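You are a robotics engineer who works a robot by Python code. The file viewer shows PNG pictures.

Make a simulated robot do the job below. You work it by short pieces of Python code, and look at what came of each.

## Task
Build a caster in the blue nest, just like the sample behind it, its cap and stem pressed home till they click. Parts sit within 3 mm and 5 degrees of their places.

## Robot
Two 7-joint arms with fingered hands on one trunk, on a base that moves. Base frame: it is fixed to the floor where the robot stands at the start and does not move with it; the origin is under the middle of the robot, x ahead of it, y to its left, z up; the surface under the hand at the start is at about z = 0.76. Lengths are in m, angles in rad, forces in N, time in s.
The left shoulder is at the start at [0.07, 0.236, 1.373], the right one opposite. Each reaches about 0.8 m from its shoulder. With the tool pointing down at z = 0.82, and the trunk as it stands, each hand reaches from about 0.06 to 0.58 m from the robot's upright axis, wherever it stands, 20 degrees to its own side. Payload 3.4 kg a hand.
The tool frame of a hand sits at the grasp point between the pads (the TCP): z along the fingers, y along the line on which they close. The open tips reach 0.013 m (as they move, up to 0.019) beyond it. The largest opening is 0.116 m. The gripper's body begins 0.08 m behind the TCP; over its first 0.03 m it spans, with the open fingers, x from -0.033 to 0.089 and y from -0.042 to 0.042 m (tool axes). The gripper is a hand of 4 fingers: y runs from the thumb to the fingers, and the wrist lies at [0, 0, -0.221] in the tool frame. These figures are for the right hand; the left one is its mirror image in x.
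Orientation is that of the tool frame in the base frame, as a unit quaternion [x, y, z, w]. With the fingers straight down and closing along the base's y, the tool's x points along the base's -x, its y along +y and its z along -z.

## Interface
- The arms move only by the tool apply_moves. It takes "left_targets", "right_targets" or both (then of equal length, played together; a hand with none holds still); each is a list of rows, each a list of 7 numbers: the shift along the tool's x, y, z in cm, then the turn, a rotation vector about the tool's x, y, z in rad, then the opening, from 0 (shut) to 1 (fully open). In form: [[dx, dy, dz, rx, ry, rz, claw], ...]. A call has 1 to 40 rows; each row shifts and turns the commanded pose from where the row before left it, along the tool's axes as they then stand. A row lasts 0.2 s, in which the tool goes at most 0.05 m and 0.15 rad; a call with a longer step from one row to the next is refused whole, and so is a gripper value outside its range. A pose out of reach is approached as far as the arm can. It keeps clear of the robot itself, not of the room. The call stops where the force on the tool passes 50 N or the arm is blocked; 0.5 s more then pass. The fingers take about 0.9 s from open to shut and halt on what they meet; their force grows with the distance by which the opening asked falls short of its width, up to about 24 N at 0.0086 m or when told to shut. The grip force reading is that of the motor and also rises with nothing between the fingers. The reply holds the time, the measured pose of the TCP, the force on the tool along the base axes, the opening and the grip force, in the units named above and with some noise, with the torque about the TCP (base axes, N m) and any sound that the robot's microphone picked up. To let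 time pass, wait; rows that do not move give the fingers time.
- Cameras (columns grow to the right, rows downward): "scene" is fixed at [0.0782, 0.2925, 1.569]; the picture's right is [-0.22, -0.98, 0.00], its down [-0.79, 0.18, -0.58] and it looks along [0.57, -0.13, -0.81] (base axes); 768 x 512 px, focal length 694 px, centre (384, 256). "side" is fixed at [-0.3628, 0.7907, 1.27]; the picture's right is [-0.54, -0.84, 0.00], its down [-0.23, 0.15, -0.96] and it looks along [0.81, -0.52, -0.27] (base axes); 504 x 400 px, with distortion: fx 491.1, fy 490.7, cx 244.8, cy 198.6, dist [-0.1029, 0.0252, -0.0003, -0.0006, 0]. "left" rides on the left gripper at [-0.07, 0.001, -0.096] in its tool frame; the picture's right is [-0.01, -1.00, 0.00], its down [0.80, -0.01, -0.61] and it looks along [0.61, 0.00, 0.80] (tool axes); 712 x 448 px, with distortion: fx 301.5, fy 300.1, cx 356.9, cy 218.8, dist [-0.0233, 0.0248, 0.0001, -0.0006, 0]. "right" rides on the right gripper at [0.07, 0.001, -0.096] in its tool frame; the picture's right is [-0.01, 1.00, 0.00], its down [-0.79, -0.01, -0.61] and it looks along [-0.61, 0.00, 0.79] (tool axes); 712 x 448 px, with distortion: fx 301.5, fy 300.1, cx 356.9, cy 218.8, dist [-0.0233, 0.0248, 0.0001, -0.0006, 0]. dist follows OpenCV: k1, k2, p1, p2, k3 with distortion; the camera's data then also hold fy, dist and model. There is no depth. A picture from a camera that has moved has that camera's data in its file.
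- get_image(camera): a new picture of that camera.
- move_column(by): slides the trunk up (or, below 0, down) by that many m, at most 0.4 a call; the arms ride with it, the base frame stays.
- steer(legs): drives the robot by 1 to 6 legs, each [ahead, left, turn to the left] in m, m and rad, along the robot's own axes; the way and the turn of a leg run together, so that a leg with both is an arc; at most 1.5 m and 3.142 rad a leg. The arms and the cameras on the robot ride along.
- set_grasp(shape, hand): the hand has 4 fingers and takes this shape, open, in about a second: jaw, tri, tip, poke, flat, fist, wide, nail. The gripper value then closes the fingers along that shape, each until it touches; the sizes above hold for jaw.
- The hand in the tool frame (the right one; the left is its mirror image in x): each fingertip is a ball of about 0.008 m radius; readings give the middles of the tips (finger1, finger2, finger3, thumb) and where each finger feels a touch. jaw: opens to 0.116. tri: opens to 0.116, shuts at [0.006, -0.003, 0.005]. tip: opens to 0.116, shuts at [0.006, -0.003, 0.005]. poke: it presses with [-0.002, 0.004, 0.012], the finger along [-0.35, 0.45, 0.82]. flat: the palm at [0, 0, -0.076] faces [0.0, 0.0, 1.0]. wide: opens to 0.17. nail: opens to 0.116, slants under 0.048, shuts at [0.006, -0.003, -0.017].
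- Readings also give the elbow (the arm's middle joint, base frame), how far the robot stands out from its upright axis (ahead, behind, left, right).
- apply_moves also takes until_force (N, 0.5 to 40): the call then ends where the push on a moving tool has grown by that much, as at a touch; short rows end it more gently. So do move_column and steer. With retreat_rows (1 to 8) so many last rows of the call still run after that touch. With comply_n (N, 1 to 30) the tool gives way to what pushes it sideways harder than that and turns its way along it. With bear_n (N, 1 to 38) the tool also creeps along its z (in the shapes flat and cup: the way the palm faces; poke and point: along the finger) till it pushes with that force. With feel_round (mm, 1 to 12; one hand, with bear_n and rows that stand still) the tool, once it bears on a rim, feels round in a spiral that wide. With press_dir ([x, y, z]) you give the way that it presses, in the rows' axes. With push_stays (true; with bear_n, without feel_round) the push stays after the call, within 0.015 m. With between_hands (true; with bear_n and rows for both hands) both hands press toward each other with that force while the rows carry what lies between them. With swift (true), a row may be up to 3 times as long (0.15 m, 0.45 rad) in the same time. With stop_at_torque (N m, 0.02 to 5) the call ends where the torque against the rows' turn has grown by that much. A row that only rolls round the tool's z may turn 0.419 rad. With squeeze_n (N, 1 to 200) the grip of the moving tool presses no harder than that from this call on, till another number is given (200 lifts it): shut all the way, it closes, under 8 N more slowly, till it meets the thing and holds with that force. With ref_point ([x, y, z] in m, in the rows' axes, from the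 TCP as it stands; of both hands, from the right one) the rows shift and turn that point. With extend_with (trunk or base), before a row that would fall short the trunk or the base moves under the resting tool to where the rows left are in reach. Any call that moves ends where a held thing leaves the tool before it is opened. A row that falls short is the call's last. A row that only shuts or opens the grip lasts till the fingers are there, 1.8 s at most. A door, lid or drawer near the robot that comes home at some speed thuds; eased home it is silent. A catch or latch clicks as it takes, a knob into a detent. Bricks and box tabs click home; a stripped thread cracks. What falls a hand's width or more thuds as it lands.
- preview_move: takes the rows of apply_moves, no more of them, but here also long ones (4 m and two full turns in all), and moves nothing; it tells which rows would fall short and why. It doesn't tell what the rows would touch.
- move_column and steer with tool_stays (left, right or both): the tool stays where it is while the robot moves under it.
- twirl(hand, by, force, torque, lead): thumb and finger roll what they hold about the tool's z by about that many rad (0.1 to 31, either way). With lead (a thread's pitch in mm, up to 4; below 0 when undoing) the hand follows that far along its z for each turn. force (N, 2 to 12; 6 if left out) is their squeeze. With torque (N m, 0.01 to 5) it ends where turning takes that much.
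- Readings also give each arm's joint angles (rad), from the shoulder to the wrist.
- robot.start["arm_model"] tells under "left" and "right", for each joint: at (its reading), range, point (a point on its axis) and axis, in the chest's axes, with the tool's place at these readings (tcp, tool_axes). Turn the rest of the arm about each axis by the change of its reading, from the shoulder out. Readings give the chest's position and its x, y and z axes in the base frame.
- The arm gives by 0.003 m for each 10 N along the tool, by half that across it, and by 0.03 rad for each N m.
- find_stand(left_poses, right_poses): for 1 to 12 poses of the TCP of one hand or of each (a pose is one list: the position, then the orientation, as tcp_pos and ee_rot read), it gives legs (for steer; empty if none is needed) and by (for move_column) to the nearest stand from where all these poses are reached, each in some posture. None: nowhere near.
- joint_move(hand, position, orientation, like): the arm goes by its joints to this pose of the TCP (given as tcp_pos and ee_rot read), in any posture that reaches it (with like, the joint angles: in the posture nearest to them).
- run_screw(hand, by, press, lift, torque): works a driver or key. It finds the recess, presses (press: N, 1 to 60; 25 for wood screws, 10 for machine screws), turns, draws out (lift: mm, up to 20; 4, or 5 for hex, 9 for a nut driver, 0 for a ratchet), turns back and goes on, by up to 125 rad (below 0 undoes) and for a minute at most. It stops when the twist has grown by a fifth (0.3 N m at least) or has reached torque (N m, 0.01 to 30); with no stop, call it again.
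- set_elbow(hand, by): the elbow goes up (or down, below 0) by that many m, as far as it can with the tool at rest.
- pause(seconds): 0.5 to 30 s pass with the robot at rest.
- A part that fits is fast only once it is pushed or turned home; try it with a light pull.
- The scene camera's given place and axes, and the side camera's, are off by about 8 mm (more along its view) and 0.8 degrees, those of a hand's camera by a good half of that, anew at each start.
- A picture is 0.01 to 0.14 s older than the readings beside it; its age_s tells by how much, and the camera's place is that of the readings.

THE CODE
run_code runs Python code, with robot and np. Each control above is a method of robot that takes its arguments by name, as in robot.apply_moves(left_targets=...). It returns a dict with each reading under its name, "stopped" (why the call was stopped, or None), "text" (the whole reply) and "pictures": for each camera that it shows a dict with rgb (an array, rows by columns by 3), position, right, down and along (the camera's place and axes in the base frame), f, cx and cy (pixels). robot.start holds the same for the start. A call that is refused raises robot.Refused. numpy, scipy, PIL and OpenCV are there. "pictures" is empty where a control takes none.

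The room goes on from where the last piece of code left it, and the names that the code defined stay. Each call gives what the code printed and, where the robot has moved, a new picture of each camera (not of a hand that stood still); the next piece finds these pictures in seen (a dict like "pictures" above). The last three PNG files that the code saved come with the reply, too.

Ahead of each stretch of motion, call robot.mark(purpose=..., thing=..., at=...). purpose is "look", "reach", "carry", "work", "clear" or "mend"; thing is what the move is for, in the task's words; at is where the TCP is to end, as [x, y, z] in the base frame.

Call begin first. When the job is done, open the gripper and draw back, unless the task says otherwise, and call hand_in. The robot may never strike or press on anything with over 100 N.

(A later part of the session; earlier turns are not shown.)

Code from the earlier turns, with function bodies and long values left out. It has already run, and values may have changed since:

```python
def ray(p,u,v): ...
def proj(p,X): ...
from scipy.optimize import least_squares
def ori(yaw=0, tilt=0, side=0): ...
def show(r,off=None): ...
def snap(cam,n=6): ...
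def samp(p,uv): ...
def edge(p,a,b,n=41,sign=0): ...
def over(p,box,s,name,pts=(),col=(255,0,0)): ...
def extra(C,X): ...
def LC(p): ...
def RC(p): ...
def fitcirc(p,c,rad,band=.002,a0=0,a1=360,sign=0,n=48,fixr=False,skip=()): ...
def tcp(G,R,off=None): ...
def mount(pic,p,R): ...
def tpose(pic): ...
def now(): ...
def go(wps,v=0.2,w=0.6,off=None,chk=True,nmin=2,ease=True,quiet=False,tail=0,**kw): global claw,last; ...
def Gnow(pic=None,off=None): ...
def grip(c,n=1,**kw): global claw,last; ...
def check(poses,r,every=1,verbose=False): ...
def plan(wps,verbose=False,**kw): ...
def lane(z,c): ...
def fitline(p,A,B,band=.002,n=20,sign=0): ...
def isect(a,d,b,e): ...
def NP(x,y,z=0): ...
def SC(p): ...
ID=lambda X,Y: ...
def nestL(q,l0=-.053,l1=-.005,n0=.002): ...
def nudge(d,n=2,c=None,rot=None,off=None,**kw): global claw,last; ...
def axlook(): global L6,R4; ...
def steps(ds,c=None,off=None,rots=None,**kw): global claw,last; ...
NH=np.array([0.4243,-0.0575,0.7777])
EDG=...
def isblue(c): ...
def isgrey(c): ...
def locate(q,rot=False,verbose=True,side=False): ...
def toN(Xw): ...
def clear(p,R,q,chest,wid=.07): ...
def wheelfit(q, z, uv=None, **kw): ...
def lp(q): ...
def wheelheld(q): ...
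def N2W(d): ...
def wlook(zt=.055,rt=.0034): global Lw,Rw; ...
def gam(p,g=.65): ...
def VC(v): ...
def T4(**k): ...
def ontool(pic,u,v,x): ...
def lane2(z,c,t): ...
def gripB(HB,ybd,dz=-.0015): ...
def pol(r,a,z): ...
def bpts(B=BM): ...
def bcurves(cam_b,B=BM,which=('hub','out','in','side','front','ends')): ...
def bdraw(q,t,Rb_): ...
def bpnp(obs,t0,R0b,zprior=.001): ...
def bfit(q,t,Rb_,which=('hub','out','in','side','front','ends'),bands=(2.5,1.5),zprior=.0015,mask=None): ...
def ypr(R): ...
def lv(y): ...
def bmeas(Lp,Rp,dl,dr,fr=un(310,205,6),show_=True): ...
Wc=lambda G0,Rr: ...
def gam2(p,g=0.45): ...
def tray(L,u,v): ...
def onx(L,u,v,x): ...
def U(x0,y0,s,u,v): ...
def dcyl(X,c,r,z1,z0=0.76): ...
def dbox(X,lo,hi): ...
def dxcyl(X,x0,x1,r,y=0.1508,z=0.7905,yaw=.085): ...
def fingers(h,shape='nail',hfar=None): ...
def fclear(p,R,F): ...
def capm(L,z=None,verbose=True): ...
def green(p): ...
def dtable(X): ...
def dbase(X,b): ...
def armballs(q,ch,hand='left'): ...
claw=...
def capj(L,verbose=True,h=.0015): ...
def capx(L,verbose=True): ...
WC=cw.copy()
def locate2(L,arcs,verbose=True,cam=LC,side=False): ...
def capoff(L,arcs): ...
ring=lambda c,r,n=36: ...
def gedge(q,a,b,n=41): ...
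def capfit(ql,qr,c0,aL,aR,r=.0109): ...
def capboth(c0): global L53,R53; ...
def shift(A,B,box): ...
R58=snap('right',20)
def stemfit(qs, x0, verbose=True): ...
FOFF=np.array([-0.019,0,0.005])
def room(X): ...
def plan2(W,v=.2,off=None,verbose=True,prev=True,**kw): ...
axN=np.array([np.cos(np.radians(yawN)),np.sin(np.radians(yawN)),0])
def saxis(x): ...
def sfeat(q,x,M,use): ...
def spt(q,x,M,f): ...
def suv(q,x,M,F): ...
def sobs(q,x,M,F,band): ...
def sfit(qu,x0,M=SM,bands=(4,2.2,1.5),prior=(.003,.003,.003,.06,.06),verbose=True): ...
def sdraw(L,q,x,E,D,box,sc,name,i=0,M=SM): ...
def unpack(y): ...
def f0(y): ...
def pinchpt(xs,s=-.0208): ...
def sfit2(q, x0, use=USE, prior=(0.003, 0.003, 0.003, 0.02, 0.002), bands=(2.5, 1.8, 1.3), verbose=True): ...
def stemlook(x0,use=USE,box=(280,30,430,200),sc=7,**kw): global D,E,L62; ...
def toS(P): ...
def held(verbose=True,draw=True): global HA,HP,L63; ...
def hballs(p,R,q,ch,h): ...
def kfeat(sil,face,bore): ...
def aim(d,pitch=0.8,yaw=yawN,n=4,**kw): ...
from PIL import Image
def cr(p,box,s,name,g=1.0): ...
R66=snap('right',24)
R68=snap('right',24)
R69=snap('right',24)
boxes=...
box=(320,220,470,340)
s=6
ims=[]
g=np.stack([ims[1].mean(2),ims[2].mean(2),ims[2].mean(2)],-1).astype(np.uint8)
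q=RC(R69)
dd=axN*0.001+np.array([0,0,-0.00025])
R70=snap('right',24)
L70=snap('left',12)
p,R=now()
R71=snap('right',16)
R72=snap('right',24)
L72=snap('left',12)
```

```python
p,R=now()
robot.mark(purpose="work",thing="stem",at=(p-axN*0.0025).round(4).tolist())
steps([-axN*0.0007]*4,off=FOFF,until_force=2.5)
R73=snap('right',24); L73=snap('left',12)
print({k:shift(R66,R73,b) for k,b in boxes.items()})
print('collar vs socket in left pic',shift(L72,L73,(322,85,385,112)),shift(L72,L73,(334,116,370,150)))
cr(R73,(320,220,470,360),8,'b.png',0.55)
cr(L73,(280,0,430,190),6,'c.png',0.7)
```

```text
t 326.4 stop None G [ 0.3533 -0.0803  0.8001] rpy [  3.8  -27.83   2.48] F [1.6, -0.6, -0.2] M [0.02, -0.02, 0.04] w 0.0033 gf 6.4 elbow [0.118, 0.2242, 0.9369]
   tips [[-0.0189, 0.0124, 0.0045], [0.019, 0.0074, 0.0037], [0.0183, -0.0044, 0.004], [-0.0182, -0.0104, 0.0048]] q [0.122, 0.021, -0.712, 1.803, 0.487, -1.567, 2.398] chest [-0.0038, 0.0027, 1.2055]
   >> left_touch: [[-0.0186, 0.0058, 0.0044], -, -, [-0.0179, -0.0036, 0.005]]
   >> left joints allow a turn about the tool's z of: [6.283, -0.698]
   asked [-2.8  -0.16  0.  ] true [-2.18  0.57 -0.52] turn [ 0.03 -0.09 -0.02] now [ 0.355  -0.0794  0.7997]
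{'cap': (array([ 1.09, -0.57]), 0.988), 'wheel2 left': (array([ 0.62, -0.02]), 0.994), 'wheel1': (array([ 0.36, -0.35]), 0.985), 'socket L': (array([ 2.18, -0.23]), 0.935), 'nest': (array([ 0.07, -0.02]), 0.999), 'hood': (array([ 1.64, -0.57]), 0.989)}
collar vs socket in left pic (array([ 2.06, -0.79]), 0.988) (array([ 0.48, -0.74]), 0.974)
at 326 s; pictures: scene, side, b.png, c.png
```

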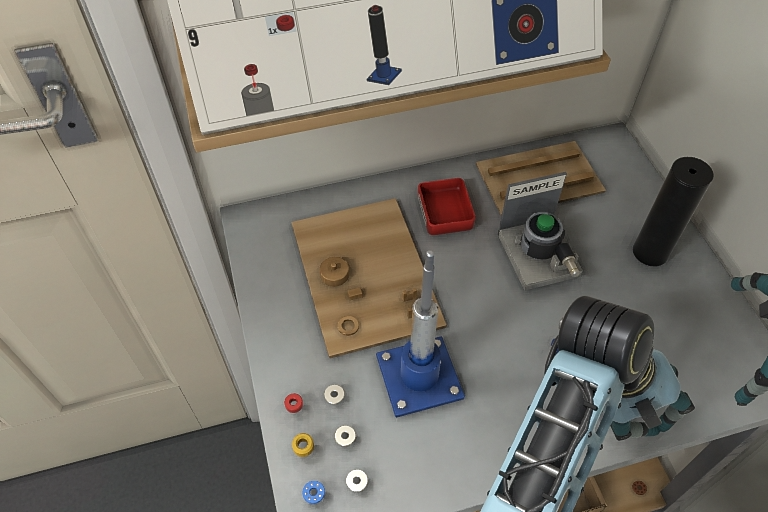

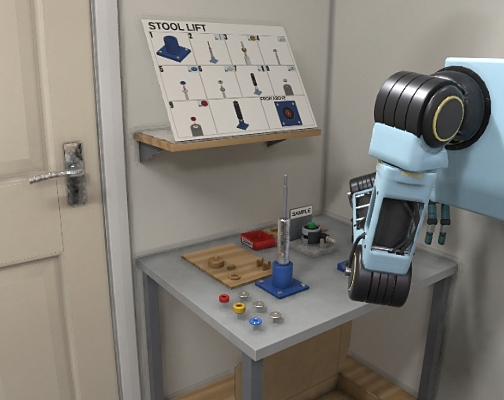

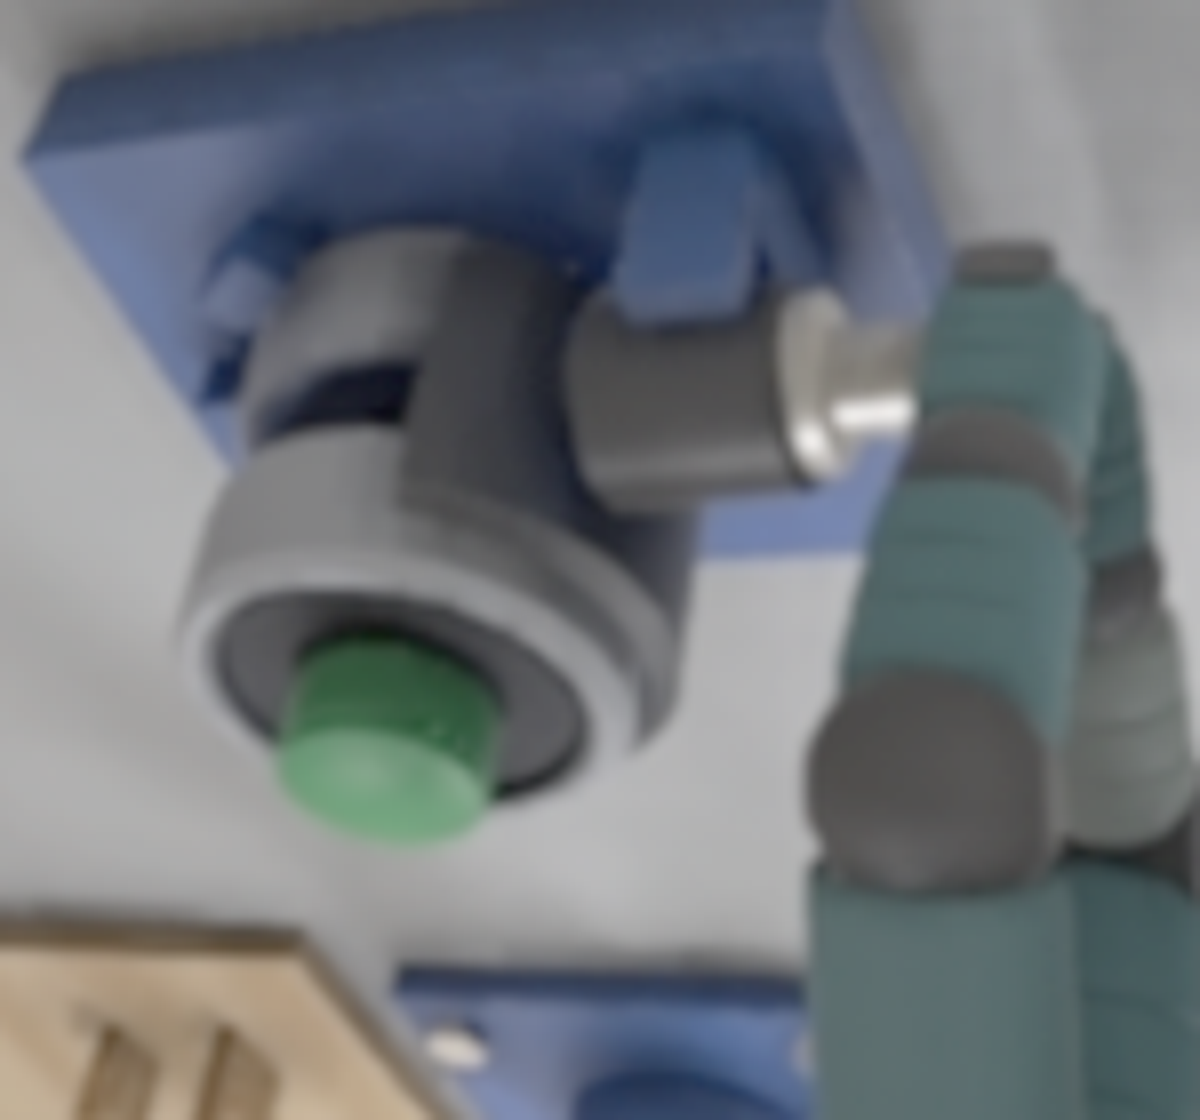

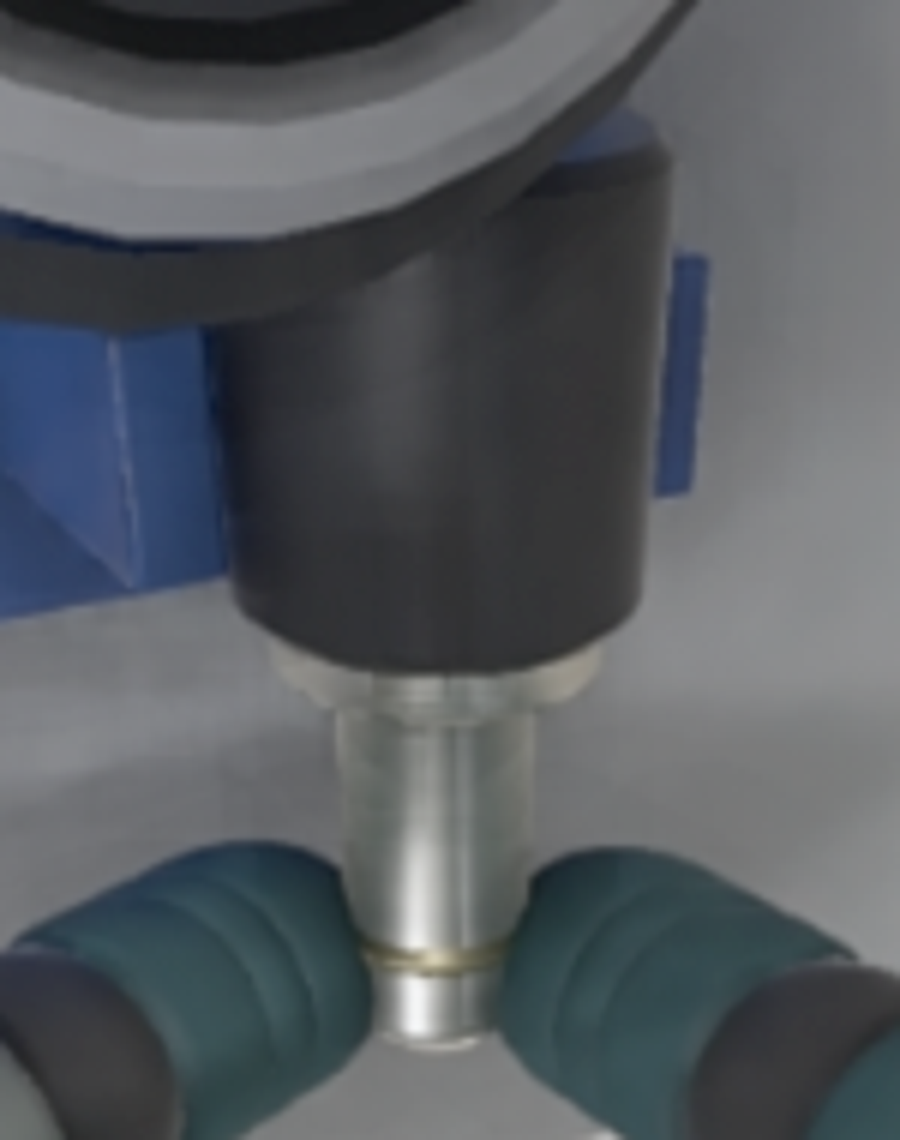

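```python
p,R=now()
robot.mark(purpose="work",thing="caster",at=(p+axN*0.0026).round(4).tolist())
steps([axN*0.0009]*3,off=FOFF)
R74=snap('right',24); L74=snap('left',12)
print({k:shift(R66,R74,b) for k,b in boxes.items()})
cr(R74,(320,220,470,360),8,'b.png',0.55)
cr(L74,(280,0,430,190),6,'c.png',0.7)
```

```text
t 327.4 stop None G [ 0.3553 -0.0807  0.7993] rpy [  3.68 -27.95   2.45] F [-1.0, -1.3, 0.1] M [0.02, 0.0, 0.0] w 0.0036 gf 6.6 elbow [0.1246, 0.228, 0.9357]
   tips [[-0.0184, 0.0117, 0.0045], [0.019, 0.0074, 0.0037], [0.0183, -0.0044, 0.004], [-0.0182, -0.0104, 0.0048]] q [0.131, 0.017, -0.709, 1.791, 0.492, -1.567, 2.393] chest [-0.0041, 0.0026, 1.2055]
   >> left_touch: [[-0.0188, 0.0061, 0.0046], -, -, [-0.018, -0.004, 0.0052]]
   >> left joints allow a turn about the tool's z of: [6.109, -0.698]
   asked [2.7  0.16 0.  ] true [ 1.38 -0.39  0.27] turn [ 0.    0.08 -0.  ] now [ 0.3564 -0.0798  0.8   ]
{'cap': (array([-0.98, -0.36]), 0.992), 'wheel2 left': (array([-0.96, -0.16]), 0.995), 'wheel1': (array([-0.14, -0.41]), 0.983), 'socket L': (array([-0.22, -0.03]), 0.967), 'nest': (array([0.01, 0.14]), 1.0), 'hood': (array([-0.24, -0.47]), 0.989)}
at 327 s; pictures: scene, side, b.png, c.png
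```

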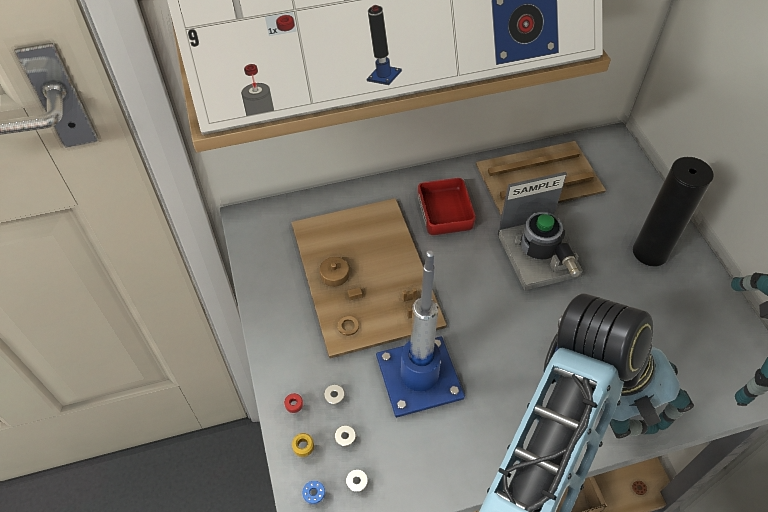

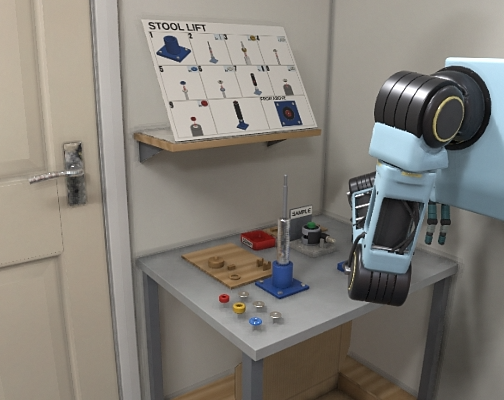

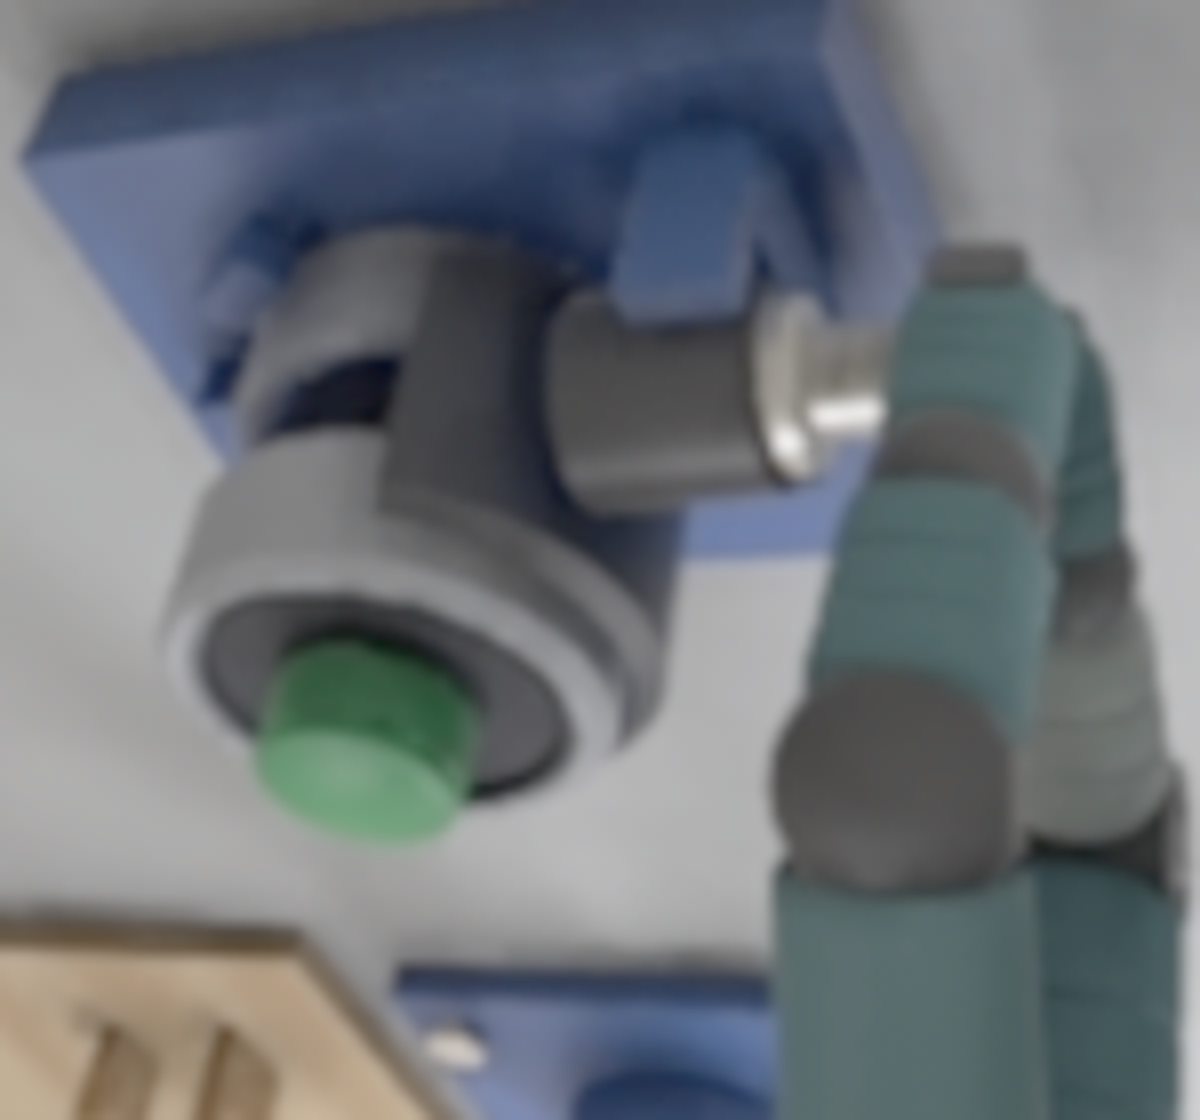

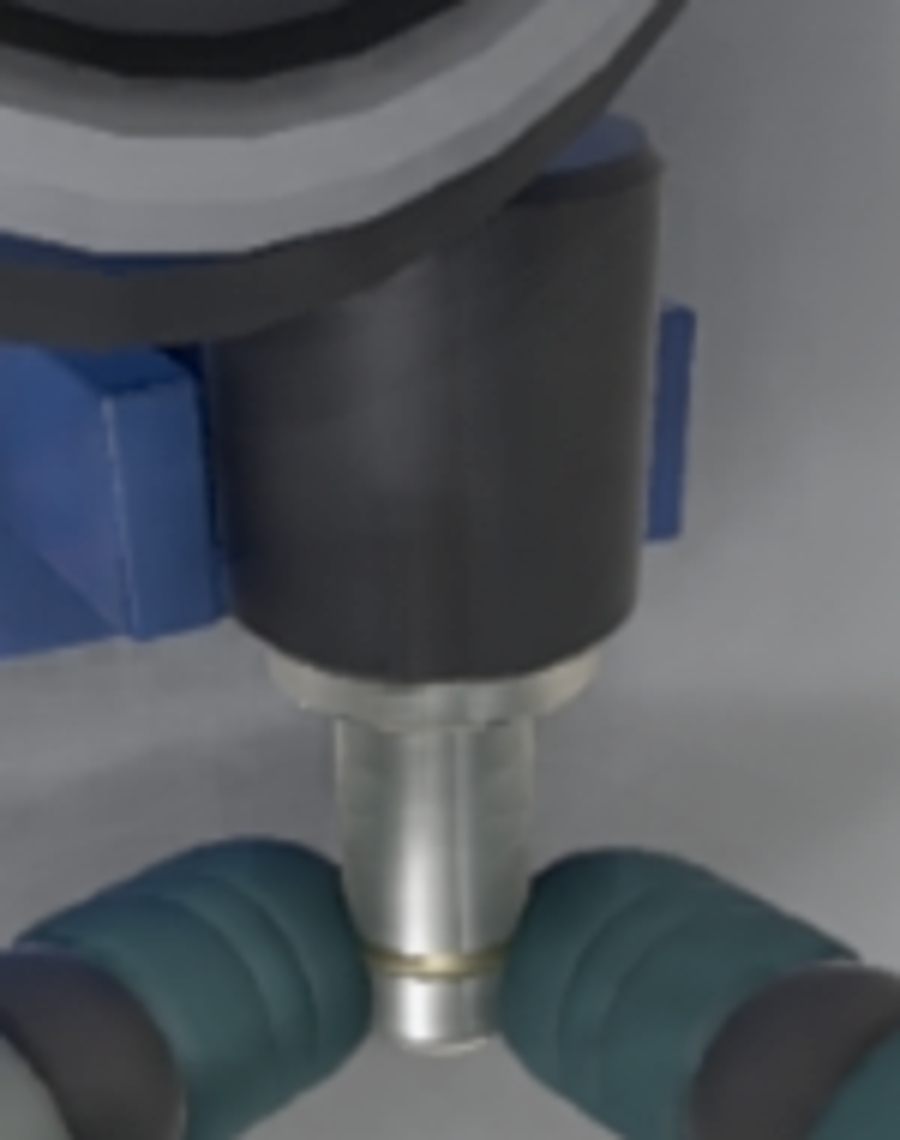

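```python
HOLD=False
p,R=now(); G=p+R@FOFF
W=[(G-axN*0.016-R[:,2]*0.012,R,0.3),(G-axN*0.04-R[:,2]*0.06,R,0.5),(np.array([0.29,0.06,0.93]),ori(2,0,15),1.0)]
c0=claw; claw=0.25
plan2(W,v=.15)
claw=c0
```

```text
[ 0.351 -0.079  0.803] [ 0.13  0.02 -0.71  1.8   0.5  -1.57  2.4 ] err 0.000 {'caster': 36, 'right': 37}
[ 0.339 -0.074  0.812] [ 0.1   0.04 -0.71  1.87  0.49 -1.61  2.42] err 0.000 {'right': 39}
[ 0.327 -0.065  0.834] [ 0.08  0.06 -0.71  1.98  0.5  -1.68  2.45] err 0.000 {}
[ 0.318 -0.051  0.857] [ 0.06  0.08 -0.69  2.09  0.51 -1.75  2.48] err 0.000 {}
[ 0.309 -0.034  0.876] [ 0.05  0.11 -0.67  2.18  0.53 -1.83  2.51] err 0.000 {}
[ 0.302 -0.013  0.893] [ 0.05  0.13 -0.65  2.27  0.54 -1.93  2.54] err 0.000 {}
[0.296 0.011 0.909] [ 0.09  0.19 -0.65  2.36  0.58 -2.01  2.6 ] err 0.000 {}
[0.292 0.037 0.921] [ 0.22  0.35 -0.7   2.42  0.73 -2.01  2.76] err 0.000 {}
[0.29  0.054 0.928] [ 0.29  0.44 -0.73  2.46  0.82 -2.01  2.84] err 0.000 {}
[0.29 0.06 0.93] [ 0.32  0.46 -0.73  2.47  0.84 -2.01  2.86] err 0.000 {}
10 rows {'post': 103, 'shelf': 207, 'washers': 163, 'board': 184, 'fix': 293, 'caster': 36, 'right': 37}
every row is in reach
left fingertips at the last pose, as now bent (base frame): [[0.289, 0.072, 0.927], [0.251, 0.066, 0.929], [0.251, 0.054, 0.933], [0.289, 0.05, 0.933]]
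at 327 s; pictures: scene, side
```

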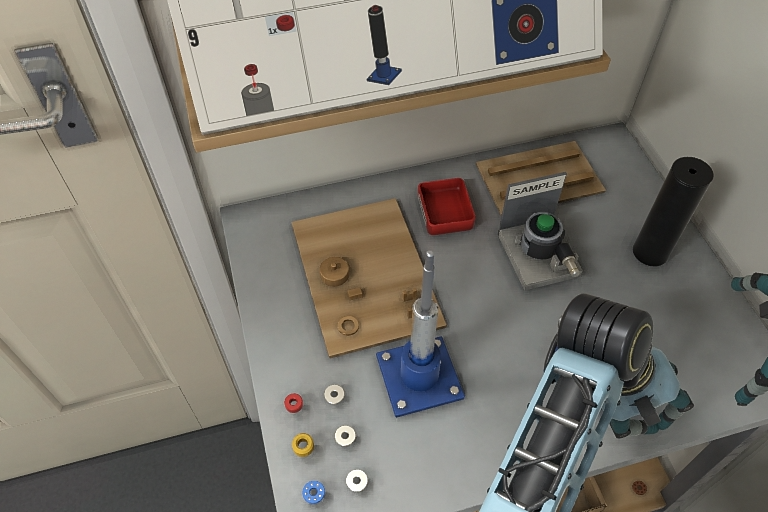

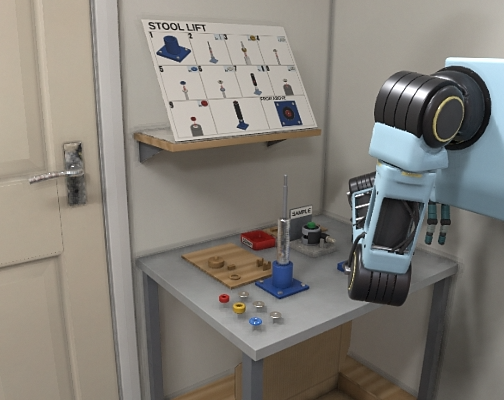

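```python
print(robot.start['left_tcp_pos'] if 'left_tcp_pos' in robot.start else [k for k in robot.start])
W=[(G-axN*0.016-R[:,2]*0.012,R,0.3),(G-axN*0.04-R[:,2]*0.05,R,0.45),(np.array([0.285,0.06,0.875]),ori(8,0,12),0.8),(np.array([0.26,0.22,0.89]),ori(20,0,0),1.0)]
c0=claw; claw=0.25
plan2(W,v=.17)
claw=c0
```

```text
[0.38, 0.359, 1.0296]
[ 0.351 -0.078  0.803] [ 0.13  0.02 -0.71  1.8   0.5  -1.58  2.4 ] err 0.000 {'caster': 37, 'right': 37}
[ 0.336 -0.073  0.816] [ 0.09  0.04 -0.71  1.89  0.49 -1.62  2.43] err 0.000 {'right': 39}
[ 0.32  -0.061  0.842] [ 0.06  0.07 -0.71  2.03  0.5  -1.7   2.47] err 0.000 {}
[ 0.309 -0.039  0.855] [ 0.03  0.11 -0.7   2.14  0.49 -1.77  2.5 ] err 0.000 {}
[ 0.299 -0.007  0.864] [ 0.02  0.16 -0.7   2.24  0.45 -1.87  2.55] err 0.000 {}
[0.291 0.029 0.87 ] [ 0.    0.22 -0.69  2.34  0.4  -1.97  2.6 ] err 0.000 {}
[0.284 0.063 0.875] [ 0.03  0.34 -0.7   2.42  0.45 -2.01  2.7 ] err 0.000 {}
[0.278 0.095 0.88 ] [ 0.07  0.48 -0.7   2.48  0.55 -2.01  2.81] err 0.000 {}
[0.272 0.128 0.884] [ 0.12  0.61 -0.69  2.51  0.67 -2.    2.9 ] err 0.058 {}
[0.267 0.161 0.887] [ 0.21  0.77 -0.71  2.51  0.84 -1.95  3.  ] err 0.147 {}
[0.263 0.193 0.889] [ 0.17  0.87 -0.62  2.51  0.92 -1.94  3.  ] err 0.204 {}
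[0.261 0.213 0.89 ] [ 0.15  0.96 -0.57  2.51  0.98 -1.89  3.  ] err 0.224 {}
[0.26 0.22 0.89] [ 0.14  0.99 -0.55  2.51  1.01 -1.87  3.  ] err 0.227 {}
13 rows {'post': 98, 'shelf': 207, 'washers': 104, 'board': 184, 'fix': 294, 'caster': 37, 'right': 37}
left hand would fall short: row 9, 10, 11, 12 (row 9: joint 4, 6 at its end (1 is at the shoulder); short by 0.027 m and 0.052 rad; the last pose is in reach with the trunk moved by 0.1 m; with extend_with the robot looks for a place from which the rows are in reach)
left fingertips at the last pose, as now bent (base frame): [[0.256, 0.231, 0.891], [0.222, 0.214, 0.892], [0.226, 0.202, 0.892], [0.262, 0.21, 0.891]]
at 327 s; pictures: scene, side
```

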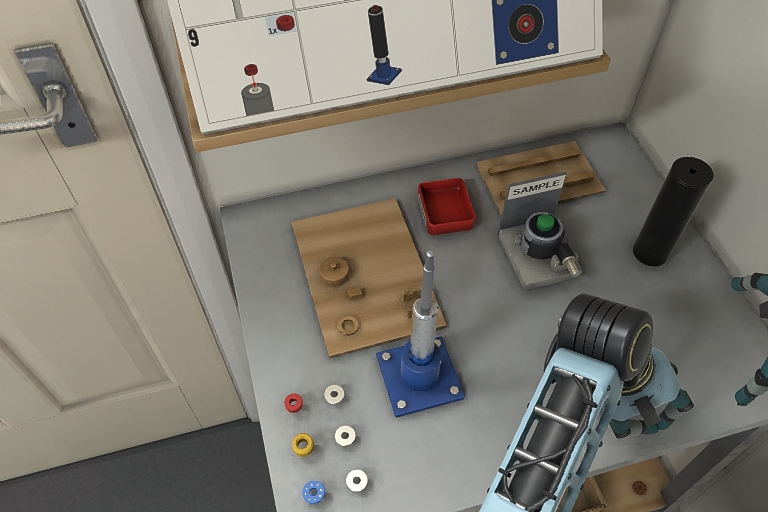

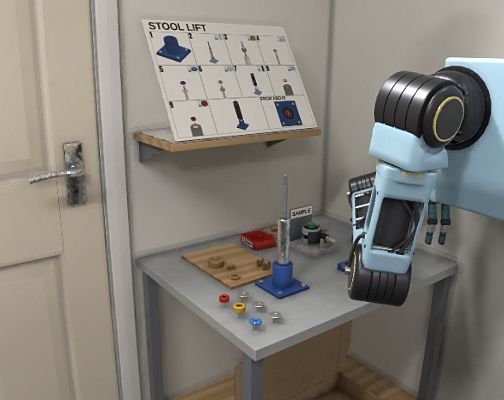

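```python
W=[(G-axN*0.016-R[:,2]*0.012,R,0.3),(G-axN*0.036-R[:,2]*0.05,R,0.45),(np.array([0.315,-0.005,0.885]),ori(3,0,20),1.0)]
c0=claw; claw=0.25
plan2(W,v=.12)
claw=c0
robot.mark(purpose="clear",thing="stem",at=tcp(W[-1][0],W[-1][1],FOFF))
grip(0.25)
go(W,v=.12,off=FOFF,chk=False)
R75=snap('right',24); L75=snap('left',12)
print({k:shift(R66,R75,b) for k,b in boxes.items()})
cr(R75,(320,220,470,360),8,'b.png',0.55)
Image.fromarray(R75['rgb']).save('a.png')
```

```text
[ 0.352 -0.079  0.802] [ 0.13  0.02 -0.71  1.79  0.5  -1.57  2.39] err 0.000 {'caster': 35, 'right': 36}
[ 0.341 -0.075  0.81 ] [ 0.1   0.04 -0.71  1.86  0.49 -1.6   2.41] err 0.000 {'right': 38}
[ 0.33  -0.068  0.828] [ 0.08  0.06 -0.71  1.95  0.49 -1.66  2.45] err 0.000 {}
[ 0.322 -0.057  0.846] [ 0.07  0.07 -0.7   2.04  0.51 -1.72  2.47] err 0.000 {}
[ 0.318 -0.041  0.862] [ 0.07  0.09 -0.69  2.12  0.5  -1.79  2.5 ] err 0.000 {}
[ 0.316 -0.023  0.875] [ 0.08  0.11 -0.69  2.19  0.48 -1.87  2.53] err 0.000 {}
[ 0.315 -0.01   0.883] [ 0.09  0.13 -0.69  2.23  0.46 -1.92  2.55] err 0.000 {}
[ 0.315 -0.005  0.885] [ 0.1   0.13 -0.7   2.24  0.45 -1.94  2.56] err 0.000 {}
8 rows {'post': 103, 'shelf': 206, 'washers': 167, 'board': 183, 'fix': 293, 'caster': 35, 'right': 36}
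every row is in reach
left fingertips at the last pose, as now bent (base frame): [[0.314, 0.006, 0.881], [0.276, 0.0, 0.884], [0.277, -0.011, 0.888], [0.314, -0.014, 0.889]]
t 328.7 stop None G [ 0.3178 -0.0804  0.8022] rpy [  3.68 -27.95   2.45] F [-1.0, 0.3, 0.0] M [-0.01, 0.05, 0.01] w 0.0293 gf 0.0 elbow [0.1246, 0.228, 0.9357]
   tips [[-0.0192, 0.0226, 0.0039], [0.0186, 0.0218, 0.0054], [0.0193, -0.0215, 0.0044], [-0.0179, -0.0234, 0.0044]] q [0.131, 0.017, -0.707, 1.791, 0.492, -1.567, 2.393] chest [-0.004, 0.0026, 1.2055]
   >> left joints allow a turn about the tool's z of: [6.109, -0.698]
t 330.9 stop None G [ 0.3153 -0.0041  0.886 ] rpy [ -0.05 -20.17   3.02] F [0.3, 0.4, 0.0] M [-0.01, -0.02, 0.03] w 0.1149 gf 0.1 elbow [0.1135, 0.2611, 0.9371]
   tips [[-0.02, 0.0663, 0.0036], [0.0195, 0.066, 0.0039], [0.0195, -0.0664, 0.0035], [-0.0184, -0.0663, 0.0046]] q [0.091, 0.141, -0.703, 2.262, 0.447, -1.943, 2.571] chest [-0.0042, 0.0029, 1.2056]
   >> left joints allow a turn about the tool's z of: [6.283, -0.524]
{'cap': (array([-1.5 , -1.05]), 0.998), 'wheel2 left': (array([-1.54, -1.08]), 0.993), 'wheel1': (array([-0.1 , -0.94]), 0.974), 'socket L': (array([-0.41, -0.4 ]), 0.987), 'nest': (array([-0.04, -0.12]), 1.0), 'hood': (array([-0.46, -1.07]), 0.992)}
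at 331 s; pictures: scene, left, side, b.png, a.png
```

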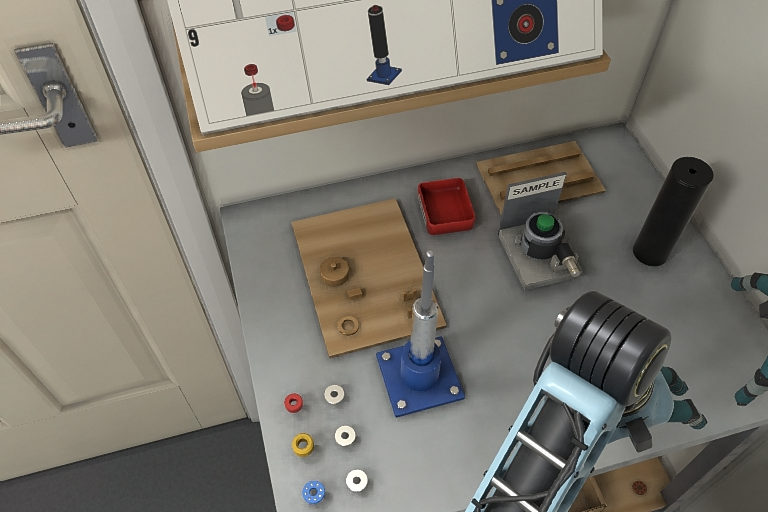

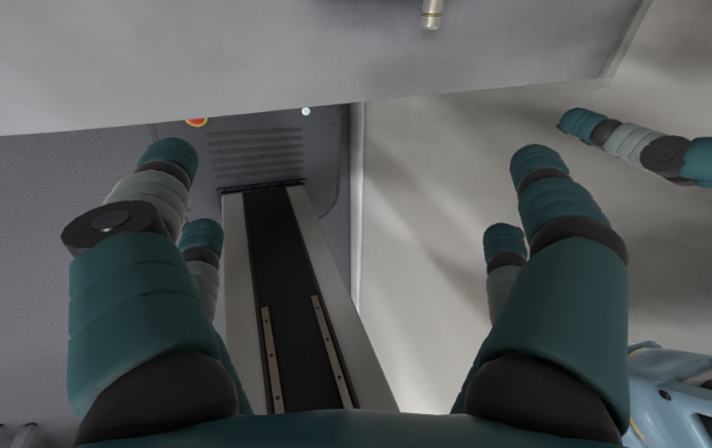

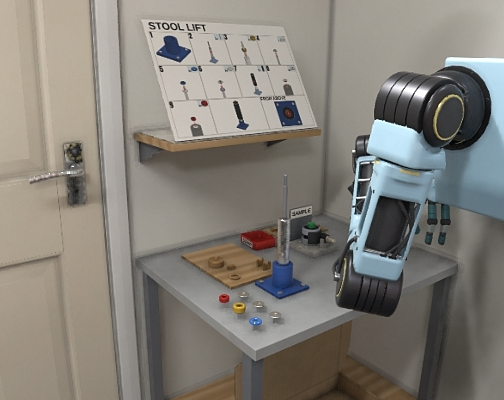

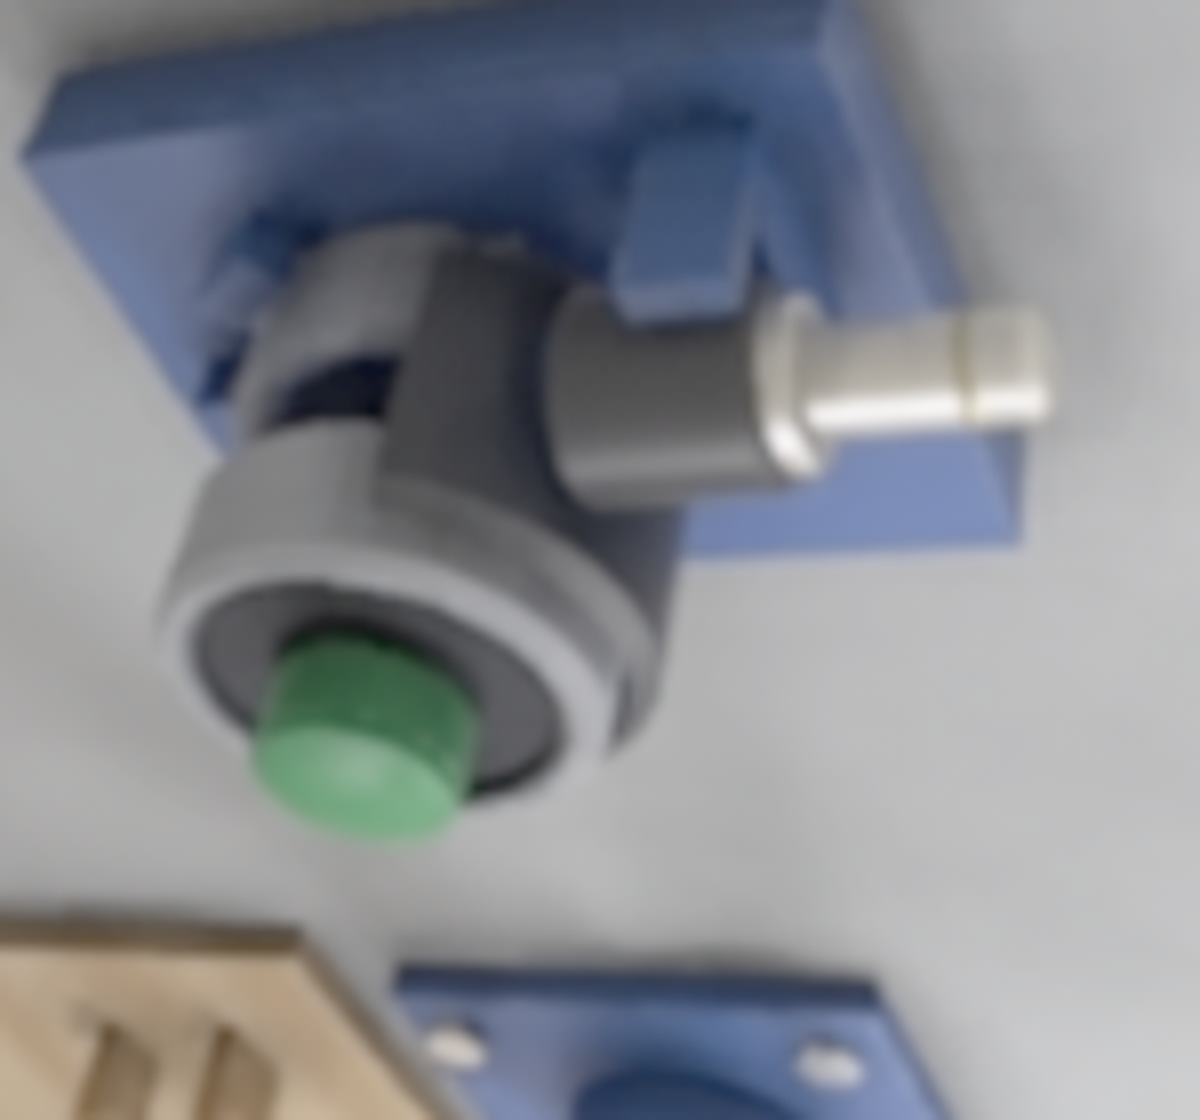

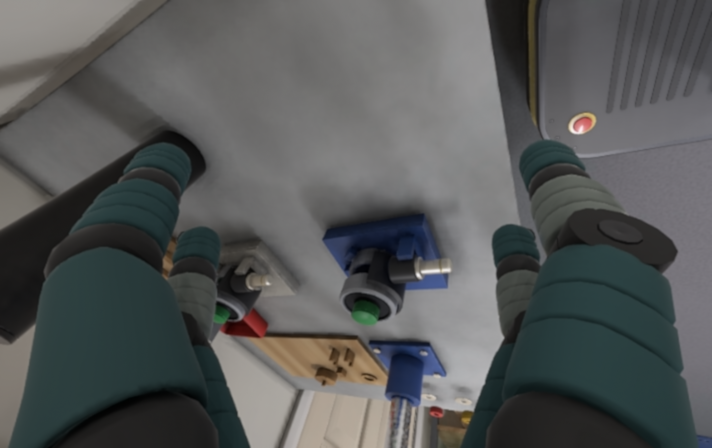

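```python
def circfit(p,z,r,angs,band=.002,name=''):
    q=locate(RC(p),side=True,verbose=False); c=np.zeros(2)
    for it in range(3):
        pts=[]
        for a in np.radians(angs):
            d=np.array([np.cos(a),np.sin(a)])
            uv=proj(q,[NP(*(c+d*(r-band)),z),NP(*(c+d*(r+band)),z)])
            e=edge(q,uv[0],uv[1])[0]; o,dr=ray(q,*e); Wd=o+dr*((NH[2]+z-o[2])/dr[2]); pts.append(toN(Wd)[:2]/1000)
        pts=np.array(pts)
        s=least_squares(lambda x:(np.linalg.norm(pts-x[:2],axis=1)-x[2])/.0003,[*c,r],loss='soft_l1',x_scale=.001); c=s.x[:2]; r=s.x[2]
    return q,(s.x*1000).round(2),pts
out={}
for nm in ('R57','R58','R64','R66','R72','R75'):
    p=globals()[nm]
    try:
        q,x1,p1=circfit(p,.048,.0205,np.arange(0,360,6)[(np.abs(np.arange(0,360,6)-70)>45)],.0018)
        q,x2,p2=circfit(p,.059,.011,np.arange(-40,200,6),.002)
        print(nm,'wheel inner rim',x1,'cap top',x2, (q['dx']*1000).round(1)); out[nm]=(q,p1,p2)
    except Exception as e: print(nm,e)
from PIL import ImageDraw
q,p1,p2=out['R75']; box=(320,220,470,340); s=8
im=Image.fromarray(((R75['rgb']/255.)**0.55*255).astype(np.uint8)).crop(box).resize(((box[2]-box[0])*s,(box[3]-box[1])*s),Image.BICUBIC); D=ImageDraw.Draw(im)
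def dots(P,col):
    for u,v in proj(q,P): u=(u+.5-box[0])*s; v=(v+.5-box[1])*s; D.ellipse([u-1.5,v-1.5,u+1.5,v+1.5],fill=col)
A=np.radians(np.arange(0,360,5))
for z,r in((.048,.0205),(.048,.025),(.059,.011),(0.001,.025)): dots([NP(r*np.cos(a),r*np.sin(a),z) for a in A],'red')
dots([NP(*x,.048) for x in p1],'yellow'); dots([NP(*x,.059) for x in p2],'yellow')
for a,b in EDG: dots([NP(*(np.array(a)+(np.array(b)-np.array(a))*t)) for t in np.linspace(0,1,30)],'orange')
im.save('a.png')
```

```text
R57 wheel inner rim [-0.12 -0.59 21.35] cap top [-1.73  2.21 11.57] [-0.3 -1.3  0.5  0.6 -0.1 -5.2]
R58 wheel inner rim [-1.4   0.33 21.09] cap top [-2.01 -0.75 11.18] [-0.3 -1.5  0.6  0.7 -0.3 -4.7]
R64 wheel inner rim [-1.35  0.28 20.73] cap top [-1.58 -0.53 10.9 ] [ 0.2 -1.6  1.   0.4 -0.4 -0.9]
R66 wheel inner rim [-1.33  0.27 20.72] cap top [-1.53 -0.52 10.9 ] [ 0.1 -1.5  1.   0.5 -0.4 -1.5]
R72 wheel inner rim [-0.33  0.2  20.86] cap top [-0.41 -0.96 10.89] [-0.4 -1.8  0.3  0.2  0.1 -2.9]
R75 wheel inner rim [-0.58 -0.82 20.86] cap top [-1.12 -1.65 11.01] [-0.3 -2.2  0.2  0.4 -0.2 -1. ]
at 331 s; pictures: a.png
```

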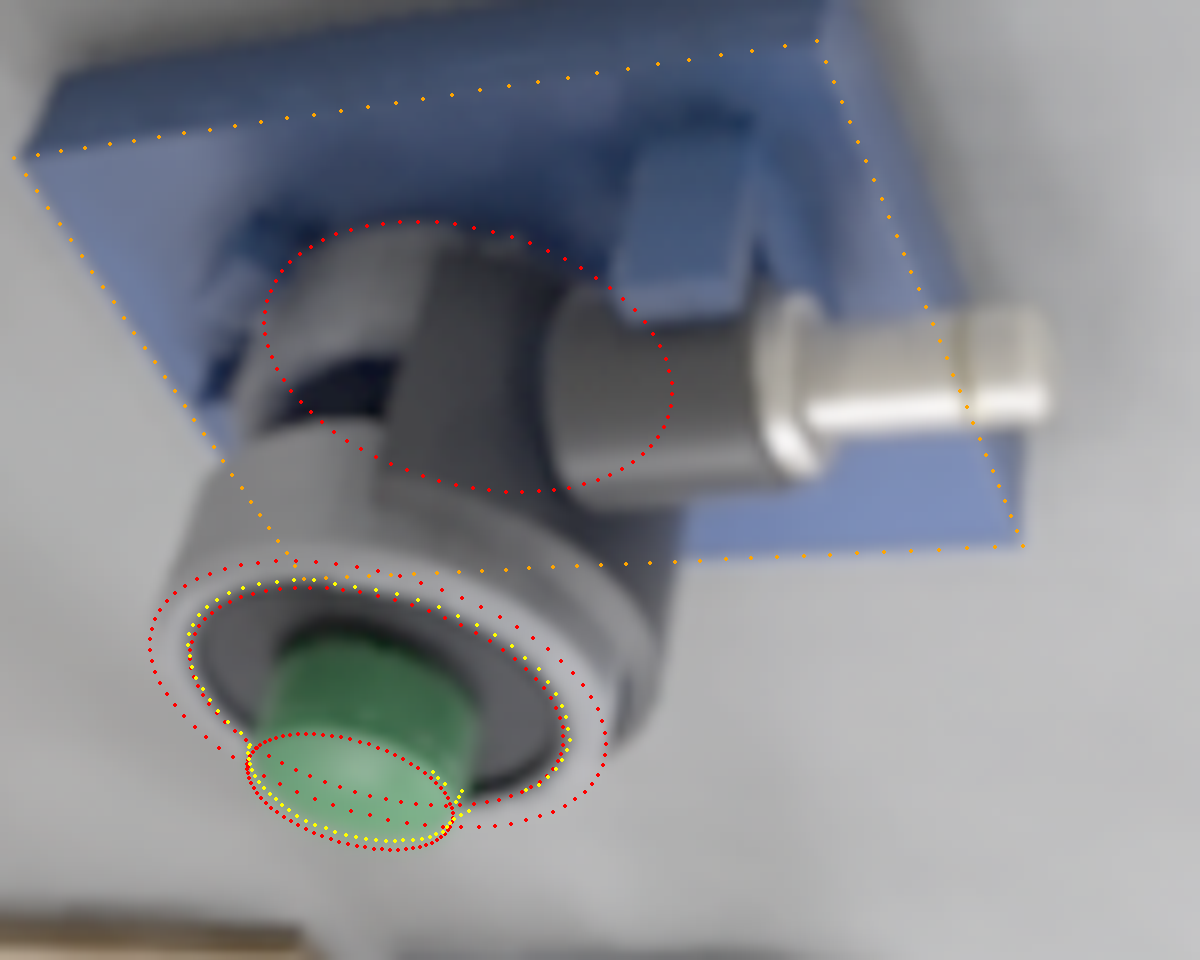

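```python
p,R=now()
robot.mark(purpose="clear",thing="caster",at=(p+[0,0,0.12]).round(4).tolist())
last=robot.move_column(by=0.12); show(last)
R76=snap('right',24); S76=snap('scene',12); D76=snap('side',12)
cr(S76,(470,160,720,450),4,'a.png',0.8)
cr(D76,(260,190,400,300),8,'c.png',0.8)
im=Image.fromarray(((R76['rgb']/255.)**0.7*255).astype(np.uint8)).crop((200,130,460,290)).rotate(180).resize((1300,800),Image.BICUBIC); im.save('b.png')
```

```text
t 332.8 stop None G [ 0.2761 -0.0064  1.0054] rpy [ -0.07 -20.06   2.9 ] F [0.4, 1.2, 0.3] M [-0.01, 0.0, 0.01] w 0.1154 gf 0.1 elbow [0.1161, 0.2608, 1.0538]
   tips [[-0.02, 0.0663, 0.0036], [0.0195, 0.066, 0.0039], [0.0189, -0.0664, 0.0049], [-0.0184, -0.0663, 0.0046]] q [0.098, 0.15, -0.71, 2.26, 0.456, -1.936, 2.58] chest [-0.0036, 0.0023, 1.3253]
at 333 s; pictures: scene, right, left, side, a.png, c.png, b.png
```

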